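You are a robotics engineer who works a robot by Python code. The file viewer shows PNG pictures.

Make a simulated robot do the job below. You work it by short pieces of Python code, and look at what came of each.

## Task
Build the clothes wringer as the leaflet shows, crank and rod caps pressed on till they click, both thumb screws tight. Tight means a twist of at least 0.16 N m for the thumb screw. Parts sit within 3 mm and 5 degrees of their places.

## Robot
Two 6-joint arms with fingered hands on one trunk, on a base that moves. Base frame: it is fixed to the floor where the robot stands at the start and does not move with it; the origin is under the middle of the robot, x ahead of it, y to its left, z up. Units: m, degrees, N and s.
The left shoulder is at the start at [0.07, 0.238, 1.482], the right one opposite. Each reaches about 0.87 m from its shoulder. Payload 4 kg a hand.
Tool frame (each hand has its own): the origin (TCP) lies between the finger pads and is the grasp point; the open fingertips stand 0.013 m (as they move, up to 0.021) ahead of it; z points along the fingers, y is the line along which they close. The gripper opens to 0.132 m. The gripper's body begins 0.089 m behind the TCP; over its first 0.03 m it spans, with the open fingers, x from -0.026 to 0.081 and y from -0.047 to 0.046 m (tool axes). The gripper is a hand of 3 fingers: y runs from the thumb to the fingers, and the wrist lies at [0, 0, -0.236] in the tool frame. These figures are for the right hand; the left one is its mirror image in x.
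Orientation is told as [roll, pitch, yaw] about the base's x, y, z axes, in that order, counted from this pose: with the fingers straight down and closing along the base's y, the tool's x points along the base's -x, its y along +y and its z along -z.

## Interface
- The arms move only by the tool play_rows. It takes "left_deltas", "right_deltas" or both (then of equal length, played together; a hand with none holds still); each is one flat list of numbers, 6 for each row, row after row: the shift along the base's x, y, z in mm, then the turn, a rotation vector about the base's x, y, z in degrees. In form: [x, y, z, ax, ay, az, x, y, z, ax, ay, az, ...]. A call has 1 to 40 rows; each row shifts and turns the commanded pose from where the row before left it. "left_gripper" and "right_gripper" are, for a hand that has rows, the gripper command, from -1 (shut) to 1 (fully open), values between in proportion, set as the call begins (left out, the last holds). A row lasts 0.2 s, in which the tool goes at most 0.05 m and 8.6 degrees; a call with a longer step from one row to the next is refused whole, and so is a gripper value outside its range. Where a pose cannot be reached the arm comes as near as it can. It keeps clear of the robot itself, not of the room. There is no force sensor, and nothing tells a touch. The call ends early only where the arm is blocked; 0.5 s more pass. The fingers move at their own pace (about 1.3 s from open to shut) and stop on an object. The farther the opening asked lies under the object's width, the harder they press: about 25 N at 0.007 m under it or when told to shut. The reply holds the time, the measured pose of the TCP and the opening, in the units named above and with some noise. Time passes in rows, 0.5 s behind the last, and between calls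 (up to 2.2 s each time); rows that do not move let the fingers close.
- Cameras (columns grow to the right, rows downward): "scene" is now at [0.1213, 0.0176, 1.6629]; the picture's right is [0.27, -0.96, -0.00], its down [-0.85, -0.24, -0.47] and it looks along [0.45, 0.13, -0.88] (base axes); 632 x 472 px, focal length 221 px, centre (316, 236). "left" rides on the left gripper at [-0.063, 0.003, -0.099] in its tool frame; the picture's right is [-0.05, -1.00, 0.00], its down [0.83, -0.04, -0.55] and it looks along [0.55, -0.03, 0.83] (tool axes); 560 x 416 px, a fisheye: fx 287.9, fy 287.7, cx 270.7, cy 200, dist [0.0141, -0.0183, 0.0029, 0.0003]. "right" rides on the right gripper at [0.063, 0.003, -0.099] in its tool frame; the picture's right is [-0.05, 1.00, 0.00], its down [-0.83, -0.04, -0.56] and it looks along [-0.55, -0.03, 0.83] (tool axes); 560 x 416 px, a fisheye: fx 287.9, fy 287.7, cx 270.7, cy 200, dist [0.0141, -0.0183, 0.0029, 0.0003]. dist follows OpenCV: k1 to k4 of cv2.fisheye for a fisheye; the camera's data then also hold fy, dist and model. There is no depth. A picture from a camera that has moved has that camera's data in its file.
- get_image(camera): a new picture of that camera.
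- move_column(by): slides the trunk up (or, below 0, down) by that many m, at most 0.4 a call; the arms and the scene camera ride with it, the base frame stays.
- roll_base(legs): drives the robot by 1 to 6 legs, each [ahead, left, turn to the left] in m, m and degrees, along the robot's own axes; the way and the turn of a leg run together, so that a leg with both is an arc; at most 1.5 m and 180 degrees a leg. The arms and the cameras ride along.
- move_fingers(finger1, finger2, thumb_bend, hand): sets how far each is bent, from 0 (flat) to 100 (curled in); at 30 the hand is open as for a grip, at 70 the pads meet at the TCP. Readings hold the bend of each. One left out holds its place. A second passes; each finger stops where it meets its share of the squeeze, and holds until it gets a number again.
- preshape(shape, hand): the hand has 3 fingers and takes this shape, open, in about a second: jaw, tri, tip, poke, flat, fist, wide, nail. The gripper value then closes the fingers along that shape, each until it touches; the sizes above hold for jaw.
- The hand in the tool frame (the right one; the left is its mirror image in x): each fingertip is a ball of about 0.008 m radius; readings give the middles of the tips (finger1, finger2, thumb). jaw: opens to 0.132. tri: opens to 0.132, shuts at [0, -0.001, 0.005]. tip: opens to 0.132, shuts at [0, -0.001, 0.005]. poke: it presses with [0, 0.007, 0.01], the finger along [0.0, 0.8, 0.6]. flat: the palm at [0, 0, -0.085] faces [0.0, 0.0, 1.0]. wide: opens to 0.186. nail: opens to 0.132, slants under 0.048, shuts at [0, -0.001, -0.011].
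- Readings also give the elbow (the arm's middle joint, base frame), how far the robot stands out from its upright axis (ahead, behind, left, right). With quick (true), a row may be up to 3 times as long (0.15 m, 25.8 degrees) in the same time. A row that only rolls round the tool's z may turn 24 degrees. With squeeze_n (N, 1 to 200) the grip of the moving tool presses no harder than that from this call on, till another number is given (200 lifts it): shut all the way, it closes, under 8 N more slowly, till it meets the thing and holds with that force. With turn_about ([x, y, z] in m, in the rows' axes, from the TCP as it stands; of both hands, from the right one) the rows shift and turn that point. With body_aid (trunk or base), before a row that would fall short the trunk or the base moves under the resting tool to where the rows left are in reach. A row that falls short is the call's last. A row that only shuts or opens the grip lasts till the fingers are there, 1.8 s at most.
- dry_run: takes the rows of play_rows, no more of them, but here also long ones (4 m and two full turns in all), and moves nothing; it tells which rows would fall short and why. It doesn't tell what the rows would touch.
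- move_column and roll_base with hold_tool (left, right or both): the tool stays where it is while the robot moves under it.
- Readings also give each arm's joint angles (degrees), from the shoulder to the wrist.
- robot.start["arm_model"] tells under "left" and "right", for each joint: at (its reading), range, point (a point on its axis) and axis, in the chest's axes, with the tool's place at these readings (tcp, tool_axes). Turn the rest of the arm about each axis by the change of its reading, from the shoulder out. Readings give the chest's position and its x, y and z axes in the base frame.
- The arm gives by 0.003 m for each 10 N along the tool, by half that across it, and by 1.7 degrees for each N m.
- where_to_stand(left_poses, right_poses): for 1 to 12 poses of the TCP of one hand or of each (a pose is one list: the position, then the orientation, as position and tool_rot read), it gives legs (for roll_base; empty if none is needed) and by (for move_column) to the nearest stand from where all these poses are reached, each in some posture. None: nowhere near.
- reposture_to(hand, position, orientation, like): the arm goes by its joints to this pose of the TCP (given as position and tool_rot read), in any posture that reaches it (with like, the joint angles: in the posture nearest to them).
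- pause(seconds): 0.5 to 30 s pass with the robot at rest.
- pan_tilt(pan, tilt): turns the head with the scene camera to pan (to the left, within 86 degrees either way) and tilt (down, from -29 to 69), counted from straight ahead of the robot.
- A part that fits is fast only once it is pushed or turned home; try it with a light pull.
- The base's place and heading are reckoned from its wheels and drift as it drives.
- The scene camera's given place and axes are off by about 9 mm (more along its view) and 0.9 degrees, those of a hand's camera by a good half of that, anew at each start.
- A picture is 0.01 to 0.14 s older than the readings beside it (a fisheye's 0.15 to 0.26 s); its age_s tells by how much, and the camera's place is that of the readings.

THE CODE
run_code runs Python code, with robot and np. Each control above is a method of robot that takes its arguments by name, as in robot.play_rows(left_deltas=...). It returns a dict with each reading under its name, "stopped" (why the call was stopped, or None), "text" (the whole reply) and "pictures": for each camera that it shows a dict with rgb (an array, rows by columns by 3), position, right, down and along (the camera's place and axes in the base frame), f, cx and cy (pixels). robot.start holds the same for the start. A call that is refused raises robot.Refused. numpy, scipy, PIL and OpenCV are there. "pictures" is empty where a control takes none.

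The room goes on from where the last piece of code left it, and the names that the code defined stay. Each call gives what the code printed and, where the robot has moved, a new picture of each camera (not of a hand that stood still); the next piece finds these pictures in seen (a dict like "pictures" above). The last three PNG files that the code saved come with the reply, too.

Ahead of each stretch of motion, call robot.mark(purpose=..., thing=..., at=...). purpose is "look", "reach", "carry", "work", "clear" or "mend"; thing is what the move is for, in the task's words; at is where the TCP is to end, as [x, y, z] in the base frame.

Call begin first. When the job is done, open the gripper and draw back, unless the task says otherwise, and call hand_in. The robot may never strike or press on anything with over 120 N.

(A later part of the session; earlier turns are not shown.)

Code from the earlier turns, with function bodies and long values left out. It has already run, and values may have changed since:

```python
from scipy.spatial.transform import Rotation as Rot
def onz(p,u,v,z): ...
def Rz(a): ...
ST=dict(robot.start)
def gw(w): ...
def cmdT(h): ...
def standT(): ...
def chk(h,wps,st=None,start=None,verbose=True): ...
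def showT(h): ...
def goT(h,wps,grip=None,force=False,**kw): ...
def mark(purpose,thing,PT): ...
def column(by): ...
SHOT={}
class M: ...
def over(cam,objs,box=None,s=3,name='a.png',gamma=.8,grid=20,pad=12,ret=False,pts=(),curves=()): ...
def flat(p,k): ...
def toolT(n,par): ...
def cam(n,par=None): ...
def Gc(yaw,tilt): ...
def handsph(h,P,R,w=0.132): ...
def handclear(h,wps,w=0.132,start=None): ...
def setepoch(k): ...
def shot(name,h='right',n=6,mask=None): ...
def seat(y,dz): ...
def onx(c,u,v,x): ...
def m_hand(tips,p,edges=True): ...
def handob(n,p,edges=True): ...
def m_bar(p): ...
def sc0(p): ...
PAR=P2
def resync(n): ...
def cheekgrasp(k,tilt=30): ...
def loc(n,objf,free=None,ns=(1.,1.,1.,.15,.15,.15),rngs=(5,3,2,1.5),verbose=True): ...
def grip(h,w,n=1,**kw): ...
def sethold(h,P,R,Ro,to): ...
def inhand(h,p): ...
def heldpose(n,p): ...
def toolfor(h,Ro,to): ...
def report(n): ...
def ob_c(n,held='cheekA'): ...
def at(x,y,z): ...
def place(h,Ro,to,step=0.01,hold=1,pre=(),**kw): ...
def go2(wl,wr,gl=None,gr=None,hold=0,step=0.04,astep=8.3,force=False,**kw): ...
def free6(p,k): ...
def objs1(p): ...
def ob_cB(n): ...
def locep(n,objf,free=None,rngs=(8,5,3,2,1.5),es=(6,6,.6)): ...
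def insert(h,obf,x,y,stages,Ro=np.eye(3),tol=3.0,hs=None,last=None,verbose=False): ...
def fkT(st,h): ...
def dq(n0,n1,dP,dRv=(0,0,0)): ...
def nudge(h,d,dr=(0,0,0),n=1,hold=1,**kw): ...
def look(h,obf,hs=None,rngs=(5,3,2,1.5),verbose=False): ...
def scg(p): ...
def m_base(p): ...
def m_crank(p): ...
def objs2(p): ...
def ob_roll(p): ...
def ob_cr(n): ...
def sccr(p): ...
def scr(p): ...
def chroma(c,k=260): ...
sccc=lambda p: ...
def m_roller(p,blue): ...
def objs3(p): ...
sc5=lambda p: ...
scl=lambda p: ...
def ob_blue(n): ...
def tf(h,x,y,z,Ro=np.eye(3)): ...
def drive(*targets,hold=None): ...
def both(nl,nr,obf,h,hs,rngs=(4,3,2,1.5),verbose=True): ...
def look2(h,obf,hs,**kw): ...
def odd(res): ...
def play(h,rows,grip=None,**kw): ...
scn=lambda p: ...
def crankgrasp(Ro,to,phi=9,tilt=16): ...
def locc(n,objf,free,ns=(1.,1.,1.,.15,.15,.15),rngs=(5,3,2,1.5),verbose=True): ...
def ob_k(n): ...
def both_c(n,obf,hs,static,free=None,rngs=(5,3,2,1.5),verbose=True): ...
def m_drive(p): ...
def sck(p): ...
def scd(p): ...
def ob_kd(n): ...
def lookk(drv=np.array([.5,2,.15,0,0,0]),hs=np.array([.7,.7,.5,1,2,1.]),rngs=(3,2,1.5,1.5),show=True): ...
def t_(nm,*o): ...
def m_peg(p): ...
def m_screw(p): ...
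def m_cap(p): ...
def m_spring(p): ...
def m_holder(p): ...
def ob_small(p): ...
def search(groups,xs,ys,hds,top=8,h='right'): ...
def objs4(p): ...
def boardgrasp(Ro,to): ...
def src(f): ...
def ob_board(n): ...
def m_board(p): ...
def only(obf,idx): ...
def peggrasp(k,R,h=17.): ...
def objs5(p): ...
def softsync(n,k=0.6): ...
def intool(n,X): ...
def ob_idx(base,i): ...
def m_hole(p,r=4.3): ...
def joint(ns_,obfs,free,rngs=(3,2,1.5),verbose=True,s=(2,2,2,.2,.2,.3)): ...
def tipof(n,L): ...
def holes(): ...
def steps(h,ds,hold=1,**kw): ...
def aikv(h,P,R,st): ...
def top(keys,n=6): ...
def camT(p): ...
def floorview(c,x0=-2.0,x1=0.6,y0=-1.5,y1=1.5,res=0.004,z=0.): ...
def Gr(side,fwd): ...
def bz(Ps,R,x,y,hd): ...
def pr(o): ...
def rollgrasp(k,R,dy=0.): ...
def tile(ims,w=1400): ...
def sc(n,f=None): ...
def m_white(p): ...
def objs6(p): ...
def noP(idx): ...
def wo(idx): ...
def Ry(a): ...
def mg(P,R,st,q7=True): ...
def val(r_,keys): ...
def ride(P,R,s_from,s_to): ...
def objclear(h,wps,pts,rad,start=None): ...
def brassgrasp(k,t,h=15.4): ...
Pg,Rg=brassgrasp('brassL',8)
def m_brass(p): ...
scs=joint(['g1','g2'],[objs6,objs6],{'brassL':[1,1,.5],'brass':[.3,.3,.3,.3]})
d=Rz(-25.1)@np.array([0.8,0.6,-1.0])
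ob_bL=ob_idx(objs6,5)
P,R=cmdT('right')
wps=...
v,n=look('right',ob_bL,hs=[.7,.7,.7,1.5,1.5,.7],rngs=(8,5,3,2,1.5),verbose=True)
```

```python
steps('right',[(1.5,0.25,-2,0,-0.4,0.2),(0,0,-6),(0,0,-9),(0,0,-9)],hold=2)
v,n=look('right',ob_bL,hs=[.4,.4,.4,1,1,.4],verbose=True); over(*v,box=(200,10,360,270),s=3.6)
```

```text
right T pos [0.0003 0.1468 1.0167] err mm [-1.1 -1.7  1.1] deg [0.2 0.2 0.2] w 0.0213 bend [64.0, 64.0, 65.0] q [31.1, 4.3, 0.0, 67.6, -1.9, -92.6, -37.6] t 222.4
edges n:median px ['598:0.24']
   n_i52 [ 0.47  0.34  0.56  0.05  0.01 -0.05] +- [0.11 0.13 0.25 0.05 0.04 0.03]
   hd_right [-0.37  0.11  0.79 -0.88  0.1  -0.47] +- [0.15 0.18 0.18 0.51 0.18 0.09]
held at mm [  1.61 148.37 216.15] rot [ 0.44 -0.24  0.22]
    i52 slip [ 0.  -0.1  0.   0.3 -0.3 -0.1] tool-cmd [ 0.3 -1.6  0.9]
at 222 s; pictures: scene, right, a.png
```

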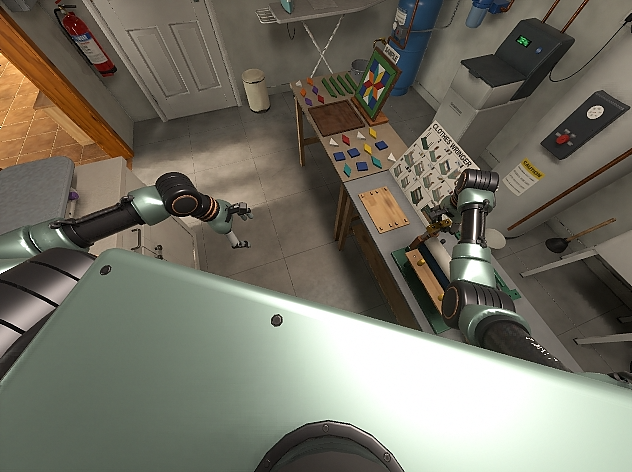

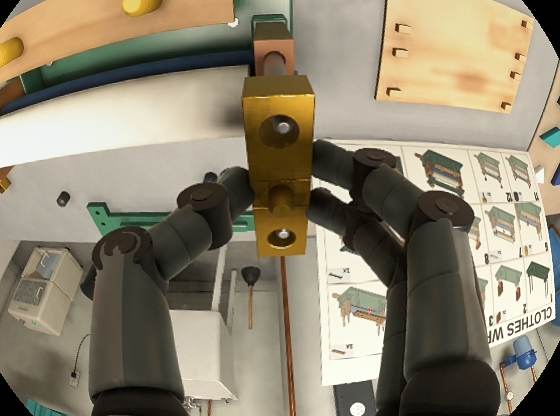

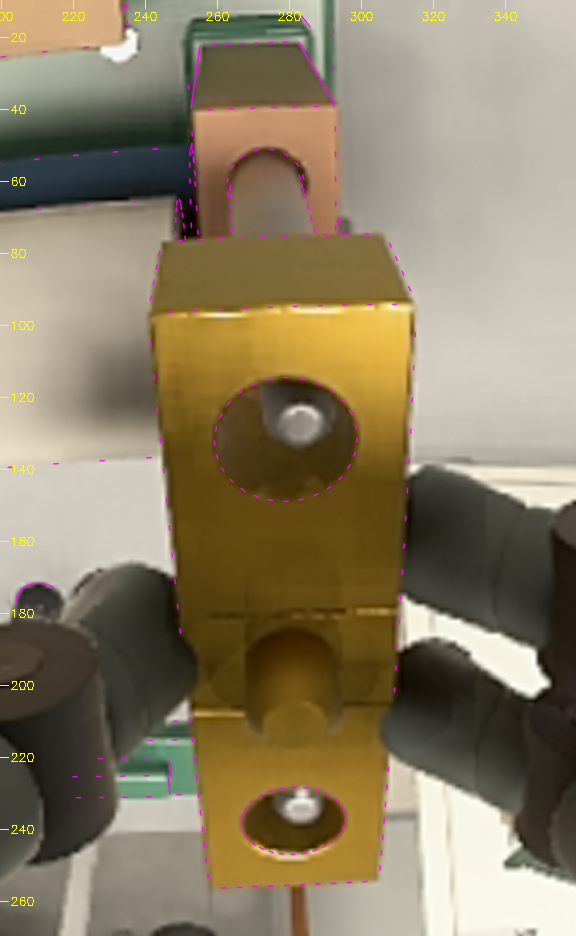

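```python
def tipsinblock(n,px,z=235.7):
    c=cam(n); Ro,to=heldpose(n,PAR); return [np.round(Ro.T@(onz(c,u,v,at(0,0,z)[2])-to)*1000,2) for u,v in px]
print(tipsinblock(n,[(283.0,127.3),(283.3,233.8)]))
def m_base(p):
    m=M(); x0,x1,y,t=p['pl']; m.Box((x0,-y,0),(x1,y,t),(14,24,0)); rx,ry,r1,r2,z1,z2=p['rod']; a,b,zp_=p['ped']
    for sy in(-1,1):
        m.Box((-a,sy*ry-b,t),(a,sy*ry+b,zp_),(5,0,3))
        for sx in(-1,1):
            c=np.array([sx*rx,sy*ry,0]); m.Cyl(c+[0,0,zp_],c+[0,0,z1],r1,24,(0,12)); m.Cyl(c+[0,0,z1],c+[0,0,z2-6],r2,8,(0,0)); m.Cyl(c+[0,0,z2-6],c+[0,0,z2-2],r2-.3,0,(0,0))
            m.Cir(c+[0,0,z2],(0,0,1),p['tipf'],12)
        px,py,pr,pz,pr2,pz2=p['post']; c=np.array([px,sy*py,0]); m.Cyl(c+[0,0,t],c+[0,0,pz],pr,14,(12,16)); m.Cyl(c+[0,0,pz],c+[0,0,pz2-2],pr2,5,(0,0))
    return m
PAR['tipf']=1.8
steps('right',[(-0.65,0.55,-2)],hold=2)
v,n=look('right',ob_bL,hs=[.2,.2,.2,.5,.5,.2],verbose=True); over(*v,box=(230,90,330,260),s=5.6)
```

```text
[array([-28.91,   1.49,  19.66]), array([26.93,  1.17, 19.43])]
right T pos [-0.0004  0.1471  1.0144] err mm [-1.2 -2.   0.8] deg [0.1 0.4 0.3] w 0.0213 bend [64.0, 64.0, 65.0] q [31.1, 4.2, 0.0, 67.3, -2.1, -92.2, -37.6] t 223.1
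edges n:median px ['597:0.24']
   n_i53 [ 1.12 -0.12 -0.22  0.12 -0.04 -0.08] +- [0.11 0.1  0.19 0.04 0.04 0.02]
   hd_right [-0.36  0.11  0.8  -0.86  0.11 -0.47] +- [0.11 0.12 0.13 0.33 0.15 0.08]
held at mm [  0.47 148.47 213.68] rot [ 0.44 -0.24  0.19]
    i53 slip [ 0. -0.  0.  0.  0. -0.] tool-cmd [-0.2 -2.   0.5]
at 223 s; pictures: scene, a.png
```

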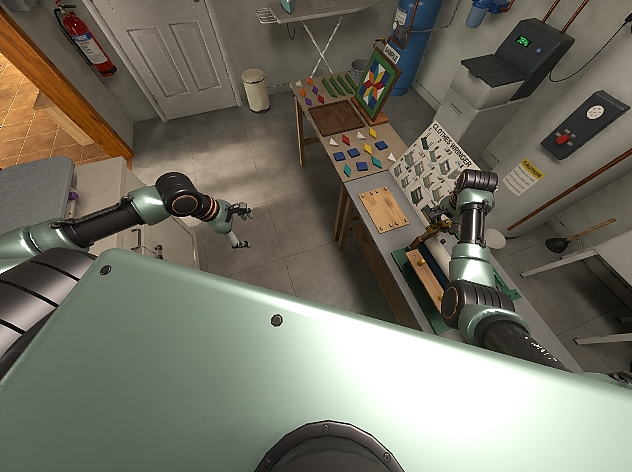

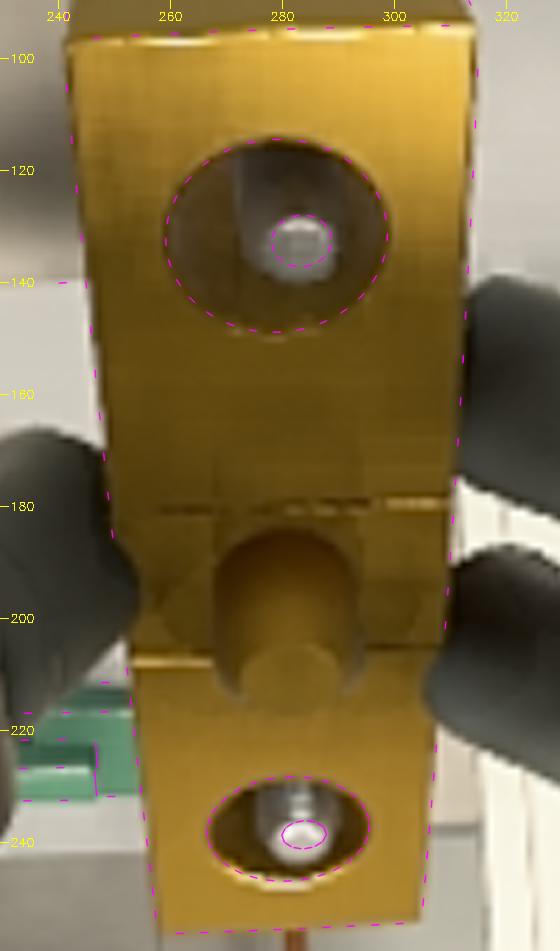

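```python
steps('right',[(0,0.85,-1.0,-0.2,0,0)],hold=2)
v,n=look('right',ob_bL,hs=[.2,.2,.2,.5,.5,.2]); over(*v,box=(230,90,330,260),s=5.6)
```

```text
right T pos [-0.0005  0.1487  1.0118] err mm [-1.2 -1.2 -0.8] deg [0.3 0.4 0.3] w 0.0213 bend [64.0, 64.0, 65.0] q [31.4, 4.1, 0.0, 66.5, -2.2, -91.7, -37.5] t 223.8
held at mm [  0.74 149.95 211.18] rot [ 0.39 -0.24  0.19]
    i54 slip [-0.  0.  0. -0.  0. -0.] tool-cmd [ 0.1 -1.4 -1. ]
at 224 s; pictures: scene, a.png
```

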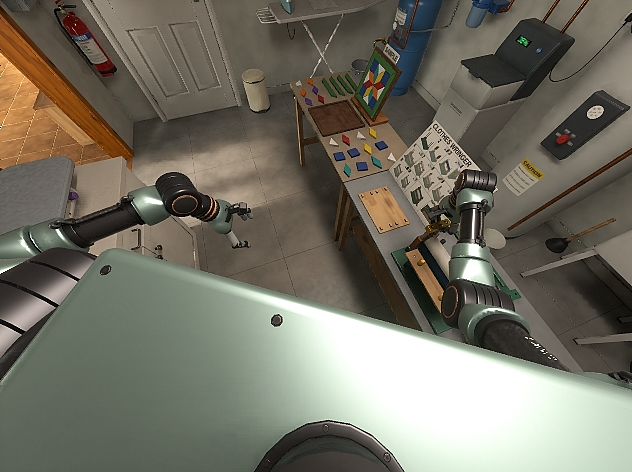

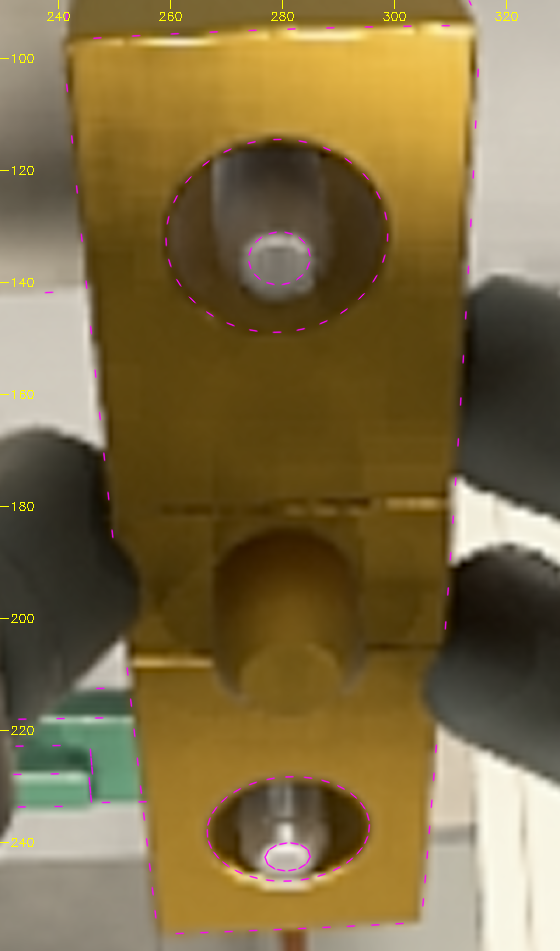

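```python
steps('right',[(-0.25,0,-1.5),(0,0,-1.5),(0,0,-2.0)],hold=1)
v,n=look('right',ob_bL,hs=[.5,.5,1,2,2,.5]); over(*v,box=(230,90,330,260),s=5.6)
```

```text
right T pos [-0.0004  0.1499  1.007 ] err mm [-0.9  0.  -0.6] deg [0.3 0.4 0.3] w 0.0213 bend [64.0, 64.0, 65.0] q [31.5, 4.0, 0.0, 65.5, -2.3, -90.8, -37.4] t 224.7
held at mm [  0.69 149.96 207.43] rot [ 0.17 -0.45  0.07]
    i55 slip [ 0.  -0.1  0.1 -0.2 -0.3 -0.1] tool-cmd [ 0.2 -1.2  0.1]
at 225 s; pictures: scene, right, a.png
```

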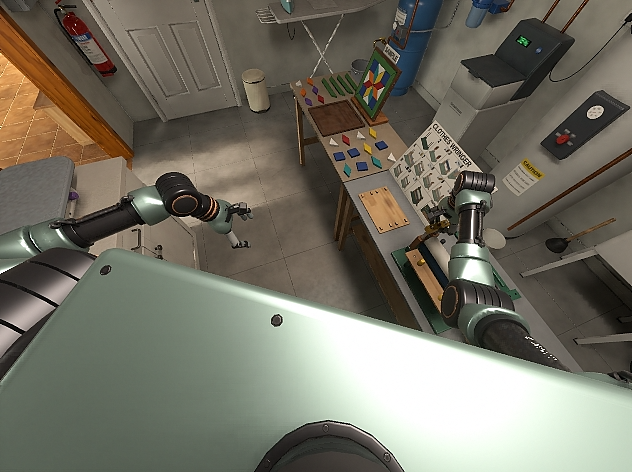

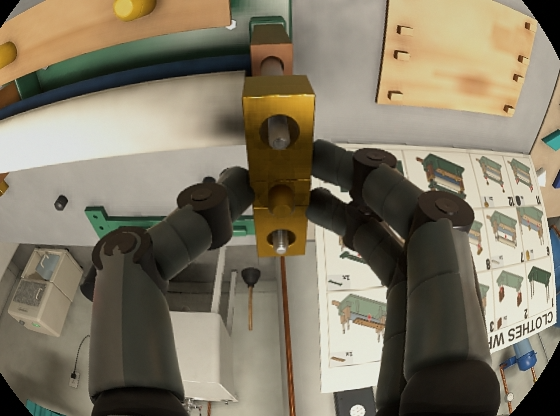

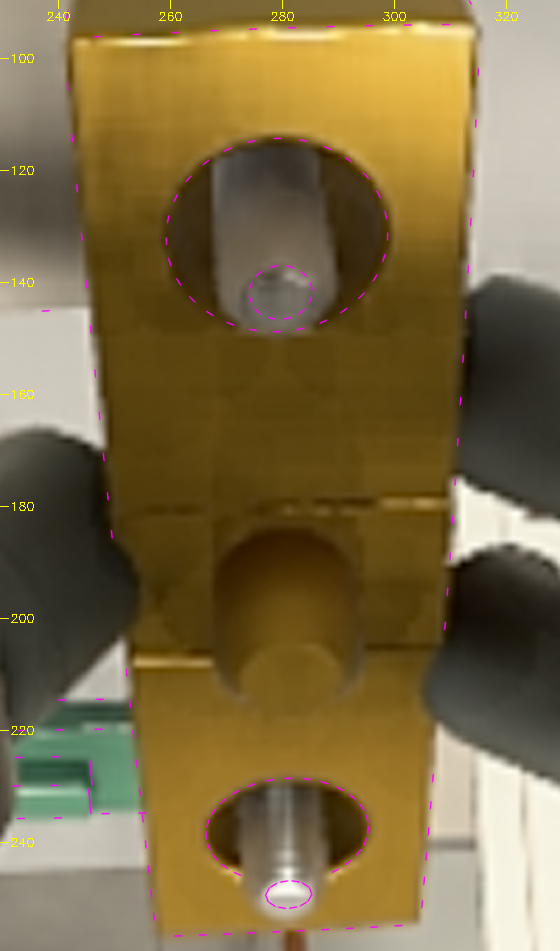

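```python
steps('right',[(-0.3,0,-4),(0,0,-7),(0,0,-9),(0,0,-9),(0,0,-8),(0,0,-4),(0,0,-2)],hold=2)
v,n=look('right',ob_bL,hs=[.5,.5,1,2,2,.5]); over(*v,box=(0,0,560,416),s=2)
P,R=toolT(n,PAR); print(np.round((np.array(ST['right_fingertips'])@R.T+P-at(0,0,0))*1000,1))
```

```text
right T pos [0.0004 0.1481 0.9657] err mm [ 0.2 -1.8  1.1] deg [0.2 0.4 0.3] w 0.0213 bend [64.0, 64.0, 65.0] q [32.0, 3.7, 0.0, 57.0, -2.6, -83.0, -37.0] t 226.6
held at mm [  0.95 150.11 164.49] rot [-0.26 -0.07 -0.11]
    i56 slip [-0.  -0.1 -0.4 -0.3  0.3 -0.2] tool-cmd [ 0.8 -0.9  0.6]
[[-10.3 168.1 177.3]
 [ 13.6 166.7 181.3]
 [  2.3 132.1 181.1]]
at 227 s; pictures: scene, right, a.png
```

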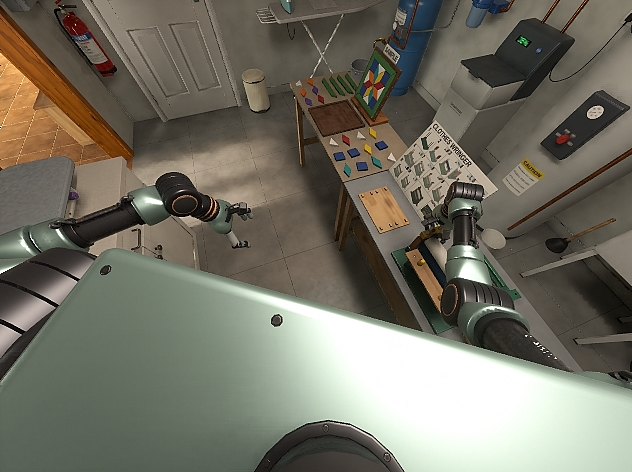

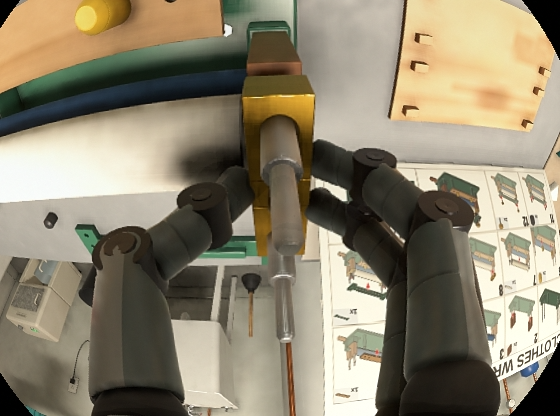

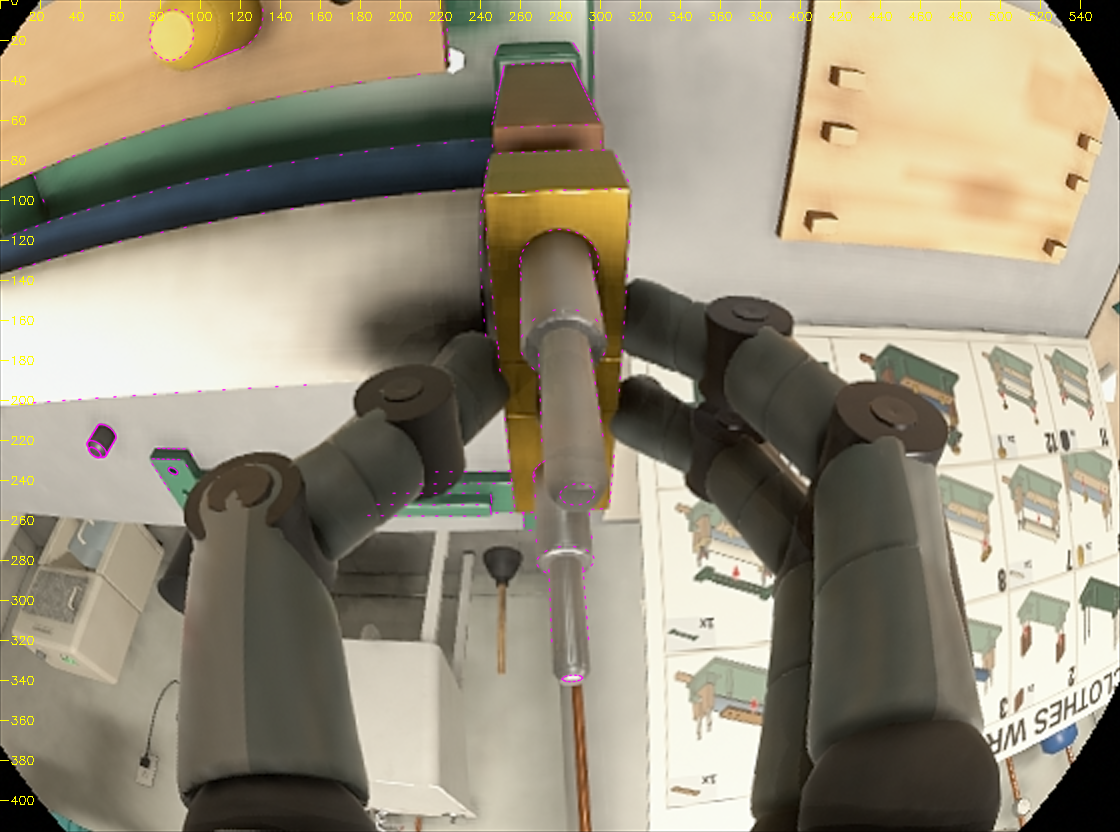

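```python
steps('right',[(-0.3,0,-2.6)],hold=0)
P,R=cmdT('right'); mark('clear','brass block',P+[0,0,0.08])
res=play('right',[[0]*6]*2,gw(0.036))
PAR['bL']=np.array([0,149.67,150.,0,0,0])
def objs7(p):
    o=objs6(p); o[5]=(o[5][0],*free6(p,'bL')); return o
shot('g4','right'); v=loc('g4',objs7,{'bL':[.7,.7,4,1.5,1.5,.7],'white':[.5,1,.5,0,0,.2]},ns=(1.5,1.5,1.5,.15,.15,.2),rngs=(8,5,3,2,1.5)); over(*v,box=(180,20,380,280),s=3.6)
```

```text
right T pos [-0.0008  0.1488  0.9648] err mm [-0.7 -1.1  2.8] deg [0.2 0.2 0.1] w 0.0213 bend [64.0, 64.0, 65.0] q [31.9, 3.7, 0.0, 57.1, -2.6, -82.9, -37.0] t 227.0
edges n:median px ['550:0.28']
   n_g4 [ 0.53 -0.12 -0.58 -0.05 -0.    0.08] +- [0.09 0.04 0.09 0.03 0.03 0.03]
   bL [ -0.05 149.78 148.8   -0.46  -0.2   -0.22] +- [0.24 0.25 0.36 0.71 0.33 0.12]
   white [ -0.72  -0.72 145.35   0.     0.     0.16] +- [0.21 0.11 0.31 0.   0.   0.09]
at 229 s; pictures: scene, right, a.png
```

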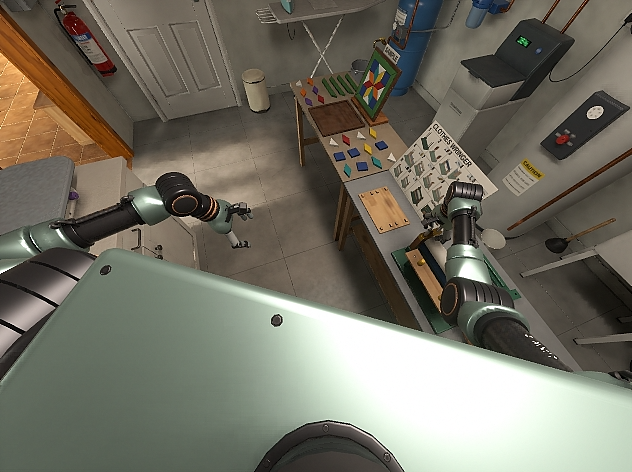

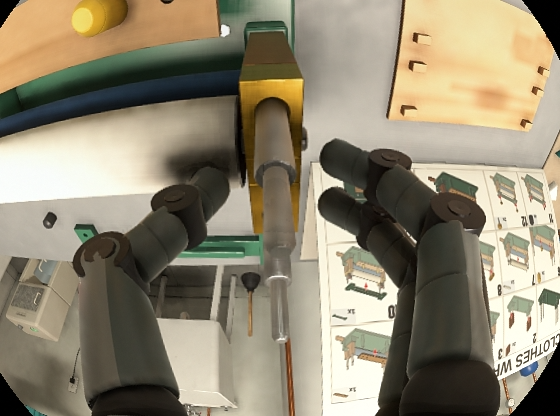

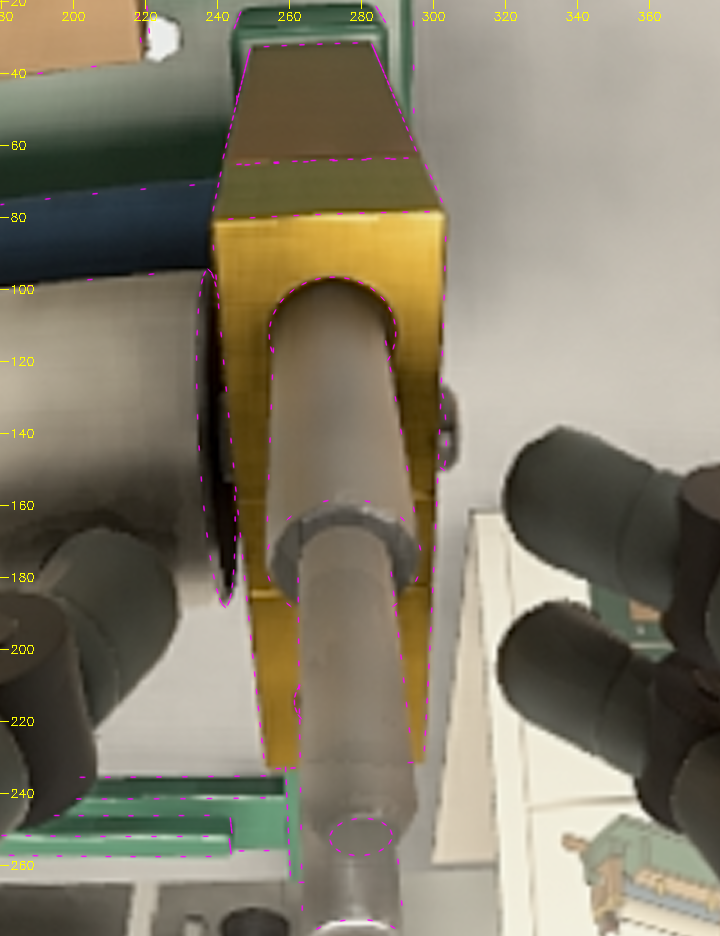

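```python
st=standT()
for t in(8,12,15,18): print(t,[round(mg(*brassgrasp('brassR',t,14.3),st[:3]+(st[3]-dz,)),1) for dz in(0,0.03,0.06)],[round(mg(at(0,-150,z),Gc(0,t),st),1) for z in(183,230,262,275)])
P,R=cmdT('right'); Pg,Rg=brassgrasp('brassR',15,14.2)
wps=[(P+[0,0,0.075],R,0.04),(at(35,110,268),Gc(2,10)),(at(95,-20,245),Gc(6,14)),(at(125,-160,205),Gc(10,18)),(at(130,-280,135),Gc(15,18)),(Pg+[0,0.01,0.06],Rg),(Pg+[0,0,0.032],Rg,0.03)]
chk('right',wps); handclear('right',wps,0.036)
```

```text
8 [np.float64(-3.0), np.float64(15.3), np.float64(28.2)] [np.float64(36.1), np.float64(27.1), np.float64(18.7), np.float64(14.5)]
12 [np.float64(0.6), np.float64(20.9), np.float64(28.5)] [np.float64(37.4), np.float64(28.2), np.float64(19.6), np.float64(15.1)]
15 [np.float64(7.1), np.float64(24.0), np.float64(25.0)] [np.float64(37.6), np.float64(29.5), np.float64(20.8), np.float64(16.3)]
18 [np.float64(11.1), np.float64(20.3), np.float64(20.6)] [np.float64(37.4), np.float64(30.0), np.float64(22.4), np.float64(18.1)]
rows 20 min margin 8.2 at row 0 [ 33.   3.  60.  -4. -88. -37.] end q [-16.  47.  47.  69. -35. -95.] rod clearance 0.130 max joint step 11
hand-rod clearance (np.float64(0.0086), 8, array([0.017, 0.13 , 1.043]))
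at 229 s; pictures: none, as the robot has not moved
```

```python
wps[0]=(P+[0,0,0.085],R,0.045); wps[1]=(at(35,110,274),Gc(2,10)); handclear('right',wps,0.036)
mark('reach','brass block',Pg)
goT('right',wps,grip=None,step=0.048,hold=3)
shot('g5','right'); v=loc('g5',objs7,{'brassR':[2,2,1.5]},ns=(2,2,2,.2,.2,.4),rngs=(8,5,3,2,1.5)); over(*v,box=(0,0,560,416),s=2)
```

```text
hand-rod clearance (np.float64(0.0161), 8, array([-0.   ,  0.15 ,  1.005]))
rows 20 min margin 8.2 at row 0 [ 33.   3.  61.  -4. -89. -37.] end q [-16.  47.  47.  69. -35. -95.] rod clearance 0.130 max joint step 11
right T pos [ 0.1107 -0.3724  0.8328] err mm [-0.4 -1.5  0.5] deg [0.1 0.4 0.1] w 0.0364 bend [59.0, 59.0, 59.0] q [-17.4, 47.8, 0.0, 48.3, 70.1, -34.9, -94.2] t 233.8
edges n:median px ['329:0.21']
   n_g5 [ 0.83  0.62  1.92 -0.11 -0.01 -0.15] +- [0.16 0.22 0.2  0.04 0.1  0.03]
   brassR [ 112.31 -370.14   17.9 ] +- [0.18 0.2  0.12]
at 234 s; pictures: scene, right, a.png
```

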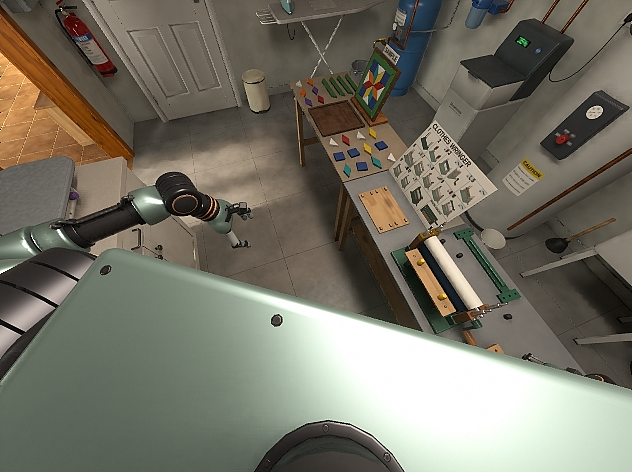

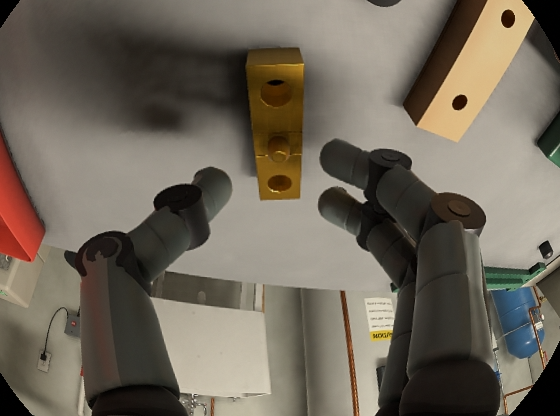

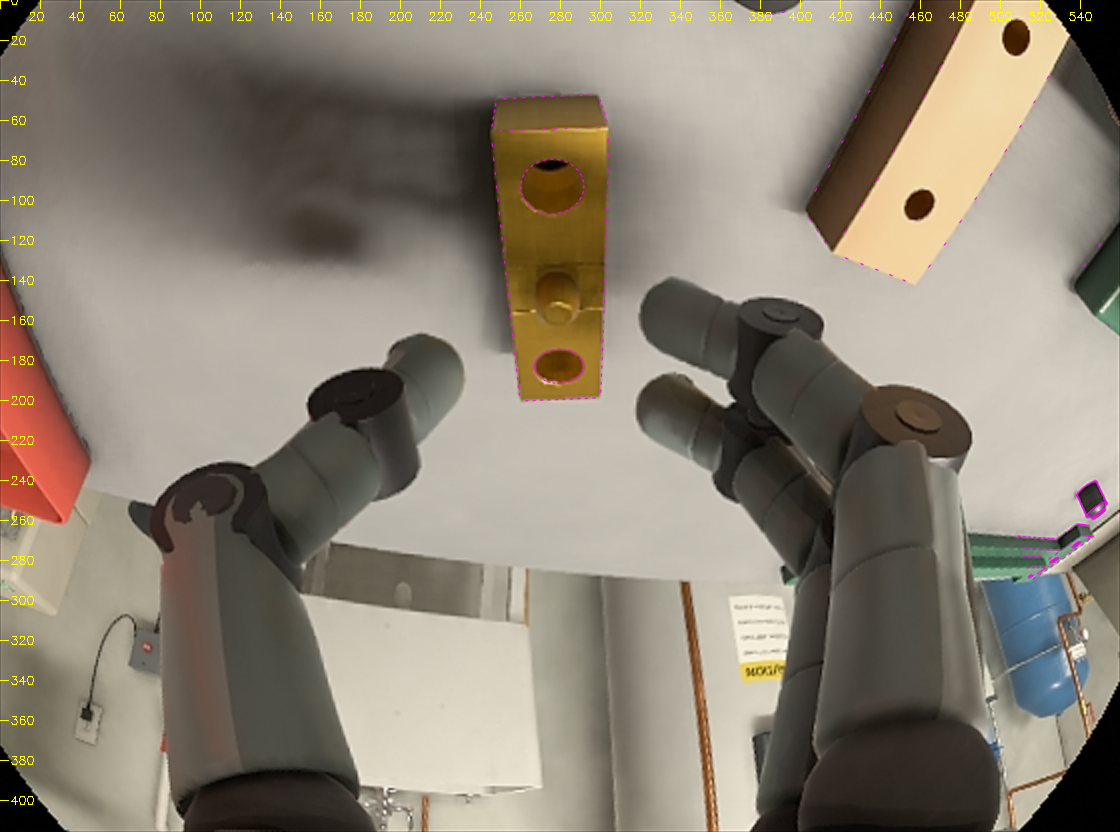

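```python
softsync('g5',0.7)
Pg,Rg=brassgrasp('brassR',15,14.0)
goT('right',[(Pg+[0,0,0.014],Rg,0.021),(Pg,Rg,0.014)],hold=2)
shot('g6','right'); v=loc('g6',objs7,ns=(2,2,2,.2,.2,.4),rngs=(6,4,3,2,1.5)); over(*v,box=(190,50,370,270),s=4)
def tipsobj(n,Ro,to): P,R=toolT(n,PAR); return np.round(((np.array(SHOT[n]['tips'])@R.T+P-to)@Ro)*1000,1)
print(intool('g6',at(*PAR['brassR'][:2],14)),tipsobj('g6',*flat(PAR,'brassR')), np.round(Rot.from_matrix(toolT('g6',PAR)[1]@Rg.T).as_rotvec(degrees=True),2))
```

```text
softsync [ 0.5 -0.8  2.7] [-0.15  0.36 -0.01]
rows 2 min margin 6.7 at row 1 [  -3.   42.   29.   73.  -33. -111.] end q [  -3.   42.   29.   73.  -33. -111.] rod clearance 0.190 max joint step 9
right T pos [ 0.1094 -0.3721  0.8006] err mm [-1.8 -1.2  0.5] deg [ 0.3 -0.2 -0.1] w 0.0364 bend [59.0, 59.0, 59.0] q [-5.7, 42.3, 0.0, 30.9, 74.1, -32.5, -110.8] t 234.9
edges n:median px ['300:0.24']
   n_g6 [ 0.98  1.73 -0.95  0.01  0.05 -0.05] +- [0.06 0.05 0.09 0.03 0.06 0.03]
[-0.2 -0.4  3.9] [[-11.8  24.9  10.3]
 [ 12.1  26.6  16.1]
 [ -0.2 -27.5  13.7]] [ 0.29 -0.16 -0.19]
at 235 s; pictures: scene, right, a.png
```

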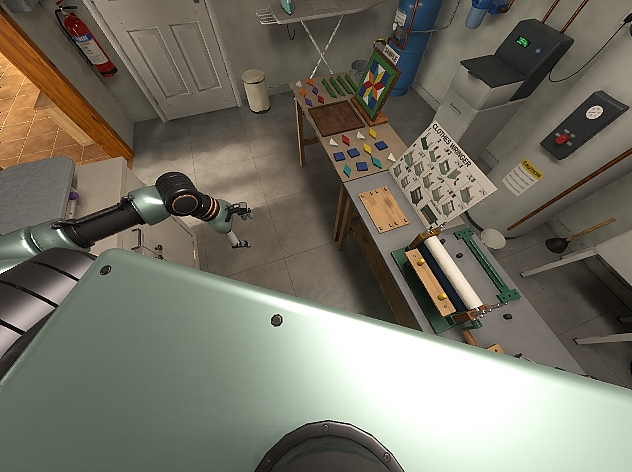

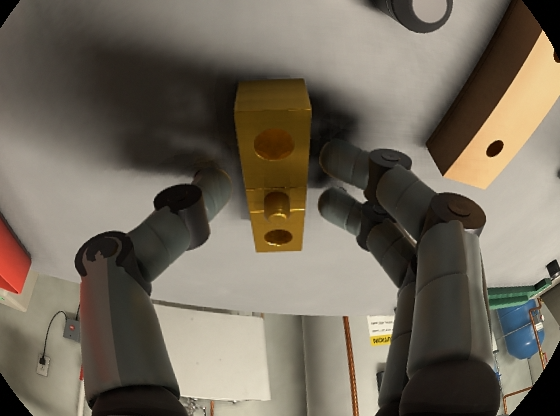

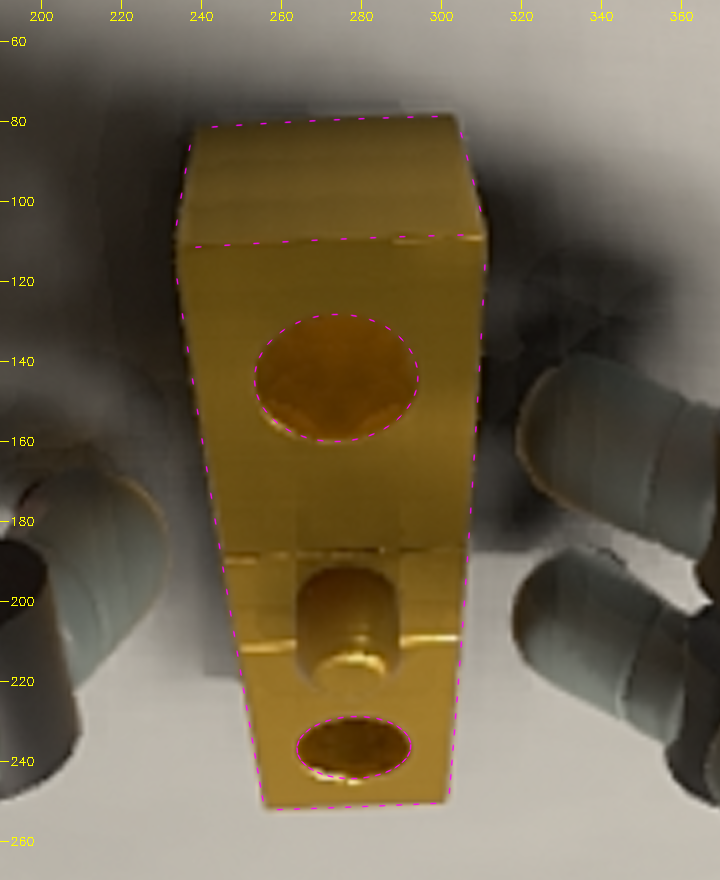

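```python
res=play('right',[[0]*6]*2,-1,squeeze_n=20); showT('right'); print(ST['right_fingertips'])
shot('g7','right'); v=loc('g7',objs7,{'brassR':[1,1,1]},ns=(2,2,2,.2,.2,.4),rngs=(6,4,3,2,1.5))
sethold('right',*toolT('g7',PAR),*flat(PAR,'brassR')); ob_bR=ob_idx(objs7,4)
assert 0.017<ST['right_grip_width']<0.025
mark('carry','brass block',tf('right',0,-149.7,150)[0])
P,R=cmdT('right')
wps=[(P+[0,0,0.015],R,0.015),(P+[0,0.003,0.05],R,0.035),tf('right',100,-325,130,Rz(14)),tf('right',72,-255,215,Rz(8)),tf('right',35,-195,255,Rz(3)),tf('right',3,-153,255),tf('right',0,-149.7,248)+(0.02,),tf('right',0,-149.7,241)+(0.007,)]
handclear('right',wps,0.02); objclear('right',wps[:6],[(x,y,0) for x in(-42,-28,0,28,42) for y in(-12,12)],[0]*10); chk('right',wps)
```

```text
right T pos [ 0.1104 -0.371   0.7991] err mm [-0.8 -0.2 -1. ] deg [ 0.3 -0.2 -0.1] w 0.0203 bend [64.0, 64.0, 64.0] q [-5.6, 42.3, 0.0, 30.8, 74.1, -32.5, -110.9] t 236.4
[[0.0125, 0.0181, 0.0049], [-0.0119, 0.0183, 0.0048], [0.0003, -0.0177, 0.0038]]
edges n:median px ['305:0.26']
   n_g7 [ 0.26  1.16 -0.5  -0.03  0.02 -0.13] +- [0.07 0.19 0.14 0.03 0.09 0.04]
   brassR [ 112.05 -369.89   17.79] +- [0.14 0.18 0.1 ]
hand-rod clearance (np.float64(0.0145), 5, array([-0.001, -0.15 ,  1.04 ]))
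part-rod clearance (np.float64(0.0156), array([ 0.01 , -0.164,  1.054]))
rows 16 min margin -5.8 at row 12 [-38.  86. 117.  49. -58.   5.] end q [-23.  58. 117.  37. -80. -10.] rod clearance -1.000 max joint step 21
at 236 s; pictures: scene, right
```

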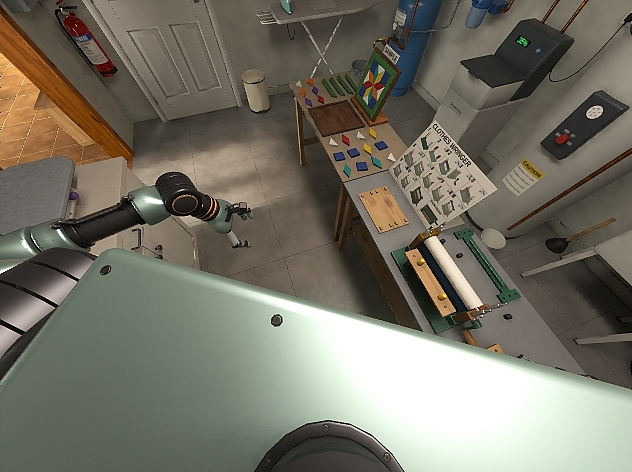

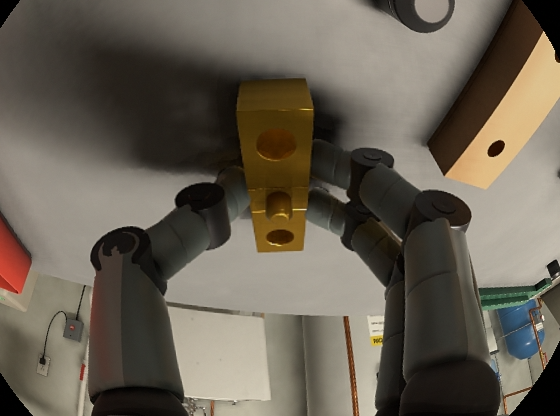

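```python
wps=[(P+[0,0,0.015],R,0.015),(P+[0,0.005,0.05],R,0.036),tf('right',125,-280,112,Rz(14)@Ry(4)),tf('right',122,-175,183,Rz(9)@Ry(4)),tf('right',92,-128,240,Rz(4)@Ry(2)),tf('right',45,-130,256,Rz(1)),tf('right',3,-147,254),tf('right',0,-149.7,248)+(0.02,),tf('right',0,-149.7,241)+(0.007,)]
handclear('right',wps,0.02); objclear('right',wps[:7],[(x,y,0) for x in(-42,-28,0,28,42) for y in(-12,12)],[0]*10); chk('right',wps)
```

```text
hand-rod clearance (np.float64(0.0145), 5, array([-0.001, -0.15 ,  1.04 ]))
part-rod clearance (np.float64(0.0093), array([ 0.067, -0.129,  1.047]))
rows 17 min margin 16.7 at row 0 [ -10.   44.   39.   70.  -34. -102.] end q [-23.  58. 117.  37. -80. -10.] rod clearance 0.127 max joint step 15
at 236 s; pictures: none, as the robot has not moved
```

```python
wps[4]=tf('right',98,-125,246,Rz(4)@Ry(2)); wps[5]=tf('right',48,-128,259,Rz(1)); objclear('right',wps[:7],[(x,y,0) for x in(-42,-28,0,28,42) for y in(-12,12)],[0]*10)
goT('right',wps,step=0.046,hold=3)
v,n=look('right',ob_bR,hs=[1,1,1,2,2,1],rngs=(8,5,3,2,1.5),verbose=True); over(*v,box=(0,0,560,416),s=2)
```

```text
part-rod clearance (np.float64(0.0147), array([ 0.072, -0.127,  1.051]))
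rows 18 min margin 16.7 at row 0 [ -10.   44.   39.   70.  -34. -102.] end q [-23.  58. 117.  37. -80. -10.] rod clearance 0.127 max joint step 15
right T pos [-0.0037 -0.1486  1.0378] err mm [-2.9  1.4 -1.8] deg [ 0.  -0.   0.4] w 0.0196 bend [64.0, 64.0, 64.0] q [-24.7, 60.4, 0.0, 117.7, 37.7, -78.0, -8.0] t 240.3
edges n:median px ['1060:0.25']
   n_i57 [ 1.75  0.07 -1.28 -0.03 -0.08 -0.1 ] +- [0.11 0.1  0.12 0.02 0.03 0.02]
   hd_right [ 0.33 -0.19 -0.58 -0.74  0.05 -0.41] +- [0.22 0.21 0.19 0.61 0.17 0.1 ]
held at mm [  -0.36 -148.65  236.86] rot [-0.86 -0.09 -0.12]
    i57 slip [ 0.3 -0.2 -0.6 -0.7  0.  -0.4] tool-cmd [-0.7  1.3 -3.6]
at 240 s; pictures: scene, right, a.png
```

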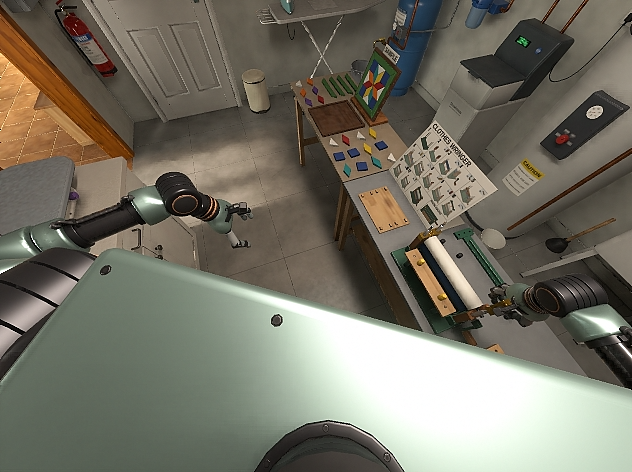

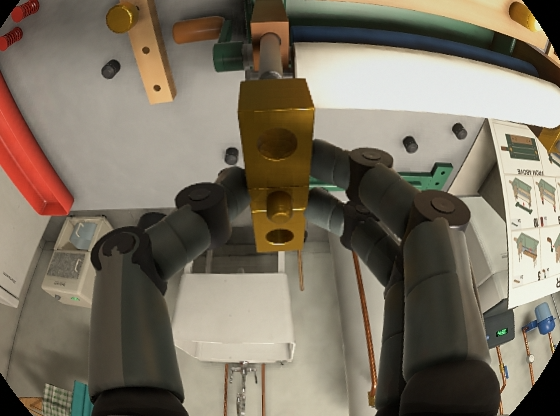

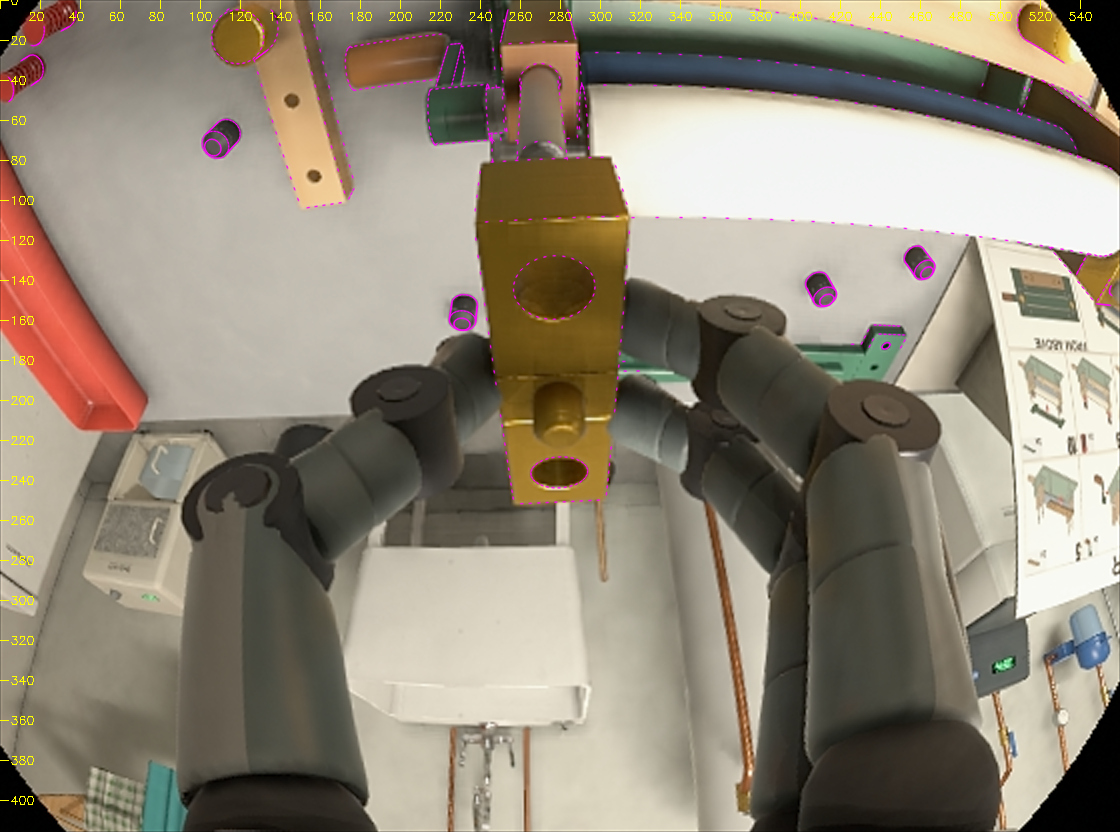

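```python
steps('right',[(0.2,-0.6,-3,0.5,0,0),(0,0,-6),(0,0,-7),(0,0,-6)],hold=2)
v,n=look('right',ob_bR,hs=[.4,.4,.4,1,1,.4]); over(*v,box=(230,90,330,260),s=5.6)
```

```text
right T pos [-0.0042 -0.1496  1.0138] err mm [-3.6  1.  -3.8] deg [ 0.2 -0.1  0.3] w 0.0196 bend [64.0, 64.0, 64.0] q [-24.2, 54.6, 0.0, 114.9, 33.6, -76.9, -11.7] t 241.6
held at mm [  -0.86 -148.8   213.78] rot [-0.44 -0.17 -0.12]
    i58 slip [ 0.1 -0.1 -0.1 -0.3 -0.  -0. ] tool-cmd [-1.6  1.6 -4.6]
at 242 s; pictures: scene, right, a.png
```

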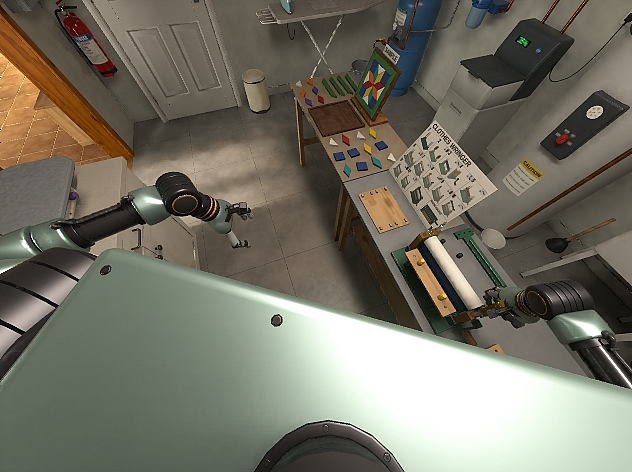

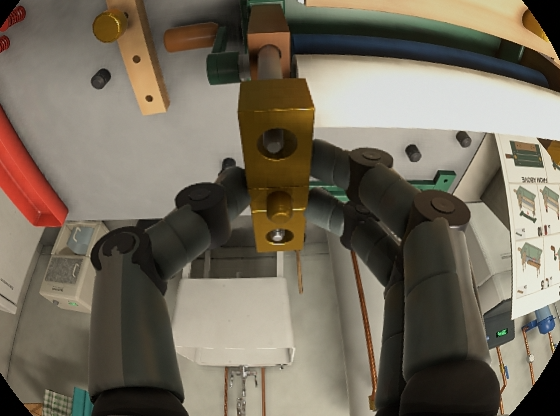

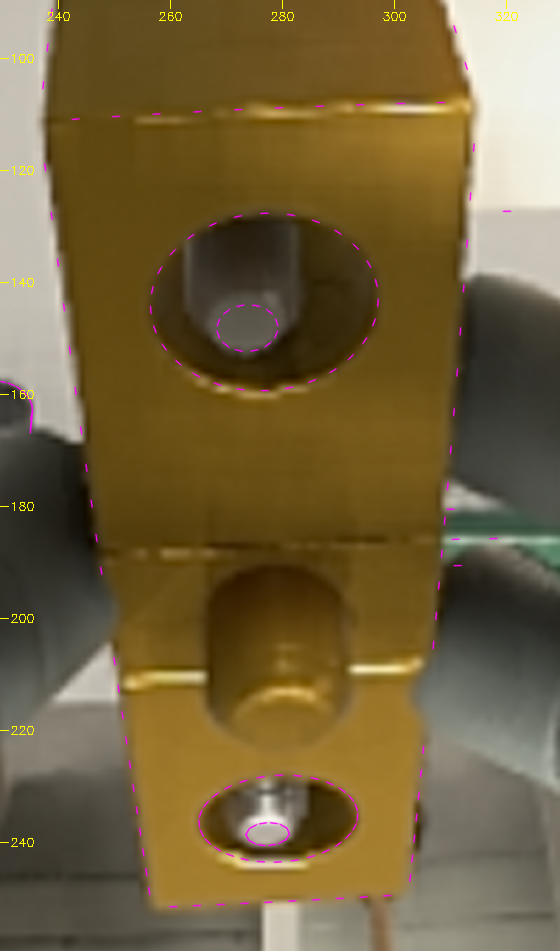

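```python
steps('right',[(0.6,-0.7,-1.2)],hold=2)
v,n=look('right',ob_bR,hs=[.2,.2,.2,.5,.5,.2]); over(*v,box=(230,90,330,260),s=5.6)
```

```text
right T pos [-0.0013 -0.1498  1.0127] err mm [-1.2  1.5 -3.7] deg [ 0.2 -0.1  0.3] w 0.0196 bend [64.0, 64.0, 64.0] q [-24.2, 54.7, 0.0, 114.6, 33.7, -76.7, -11.9] t 242.5
held at mm [   0.67 -149.39  213.01] rot [-0.41 -0.26 -0.13]
    i59 slip [ 0. -0. -0. -0. -0.  0.] tool-cmd [-0.7  1.7 -4.1]
at 243 s; pictures: scene, a.png
```

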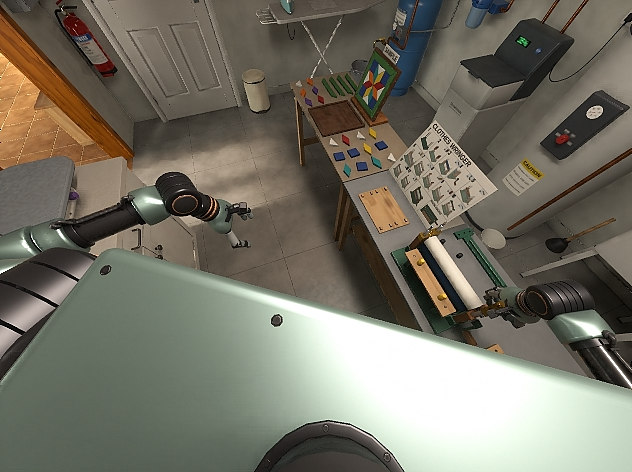

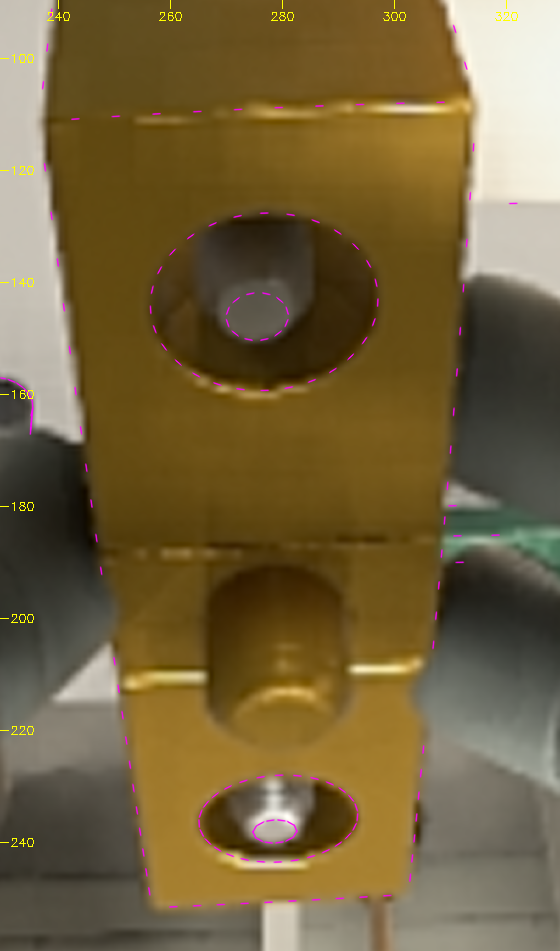

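```python
steps('right',[(0,-0.2,-2),(0,0,-2),(0,0,-2.5)],hold=1)
v,n=look('right',ob_bR,hs=[.5,.5,1,2,2,.5]); over(*v,box=(230,90,330,260),s=5.6)
```

```text
right T pos [-0.0021 -0.1514  1.0114] err mm [-2.   0.   1.5] deg [ 0.2 -0.2  0.3] w 0.019 bend [65.0, 65.0, 64.0] q [-24.2, 54.0, 0.0, 114.0, 33.2, -76.2, -12.5] t 243.5
held at mm [   0.64 -151.11  209.96] rot [ 0.41 -0.29  0.01]
    i60 slip [ 0.1 -0.3  0.2  0.8  0.   0.1] tool-cmd [-0.9  0.5 -0.8]
at 243 s; pictures: scene, right, a.png
```

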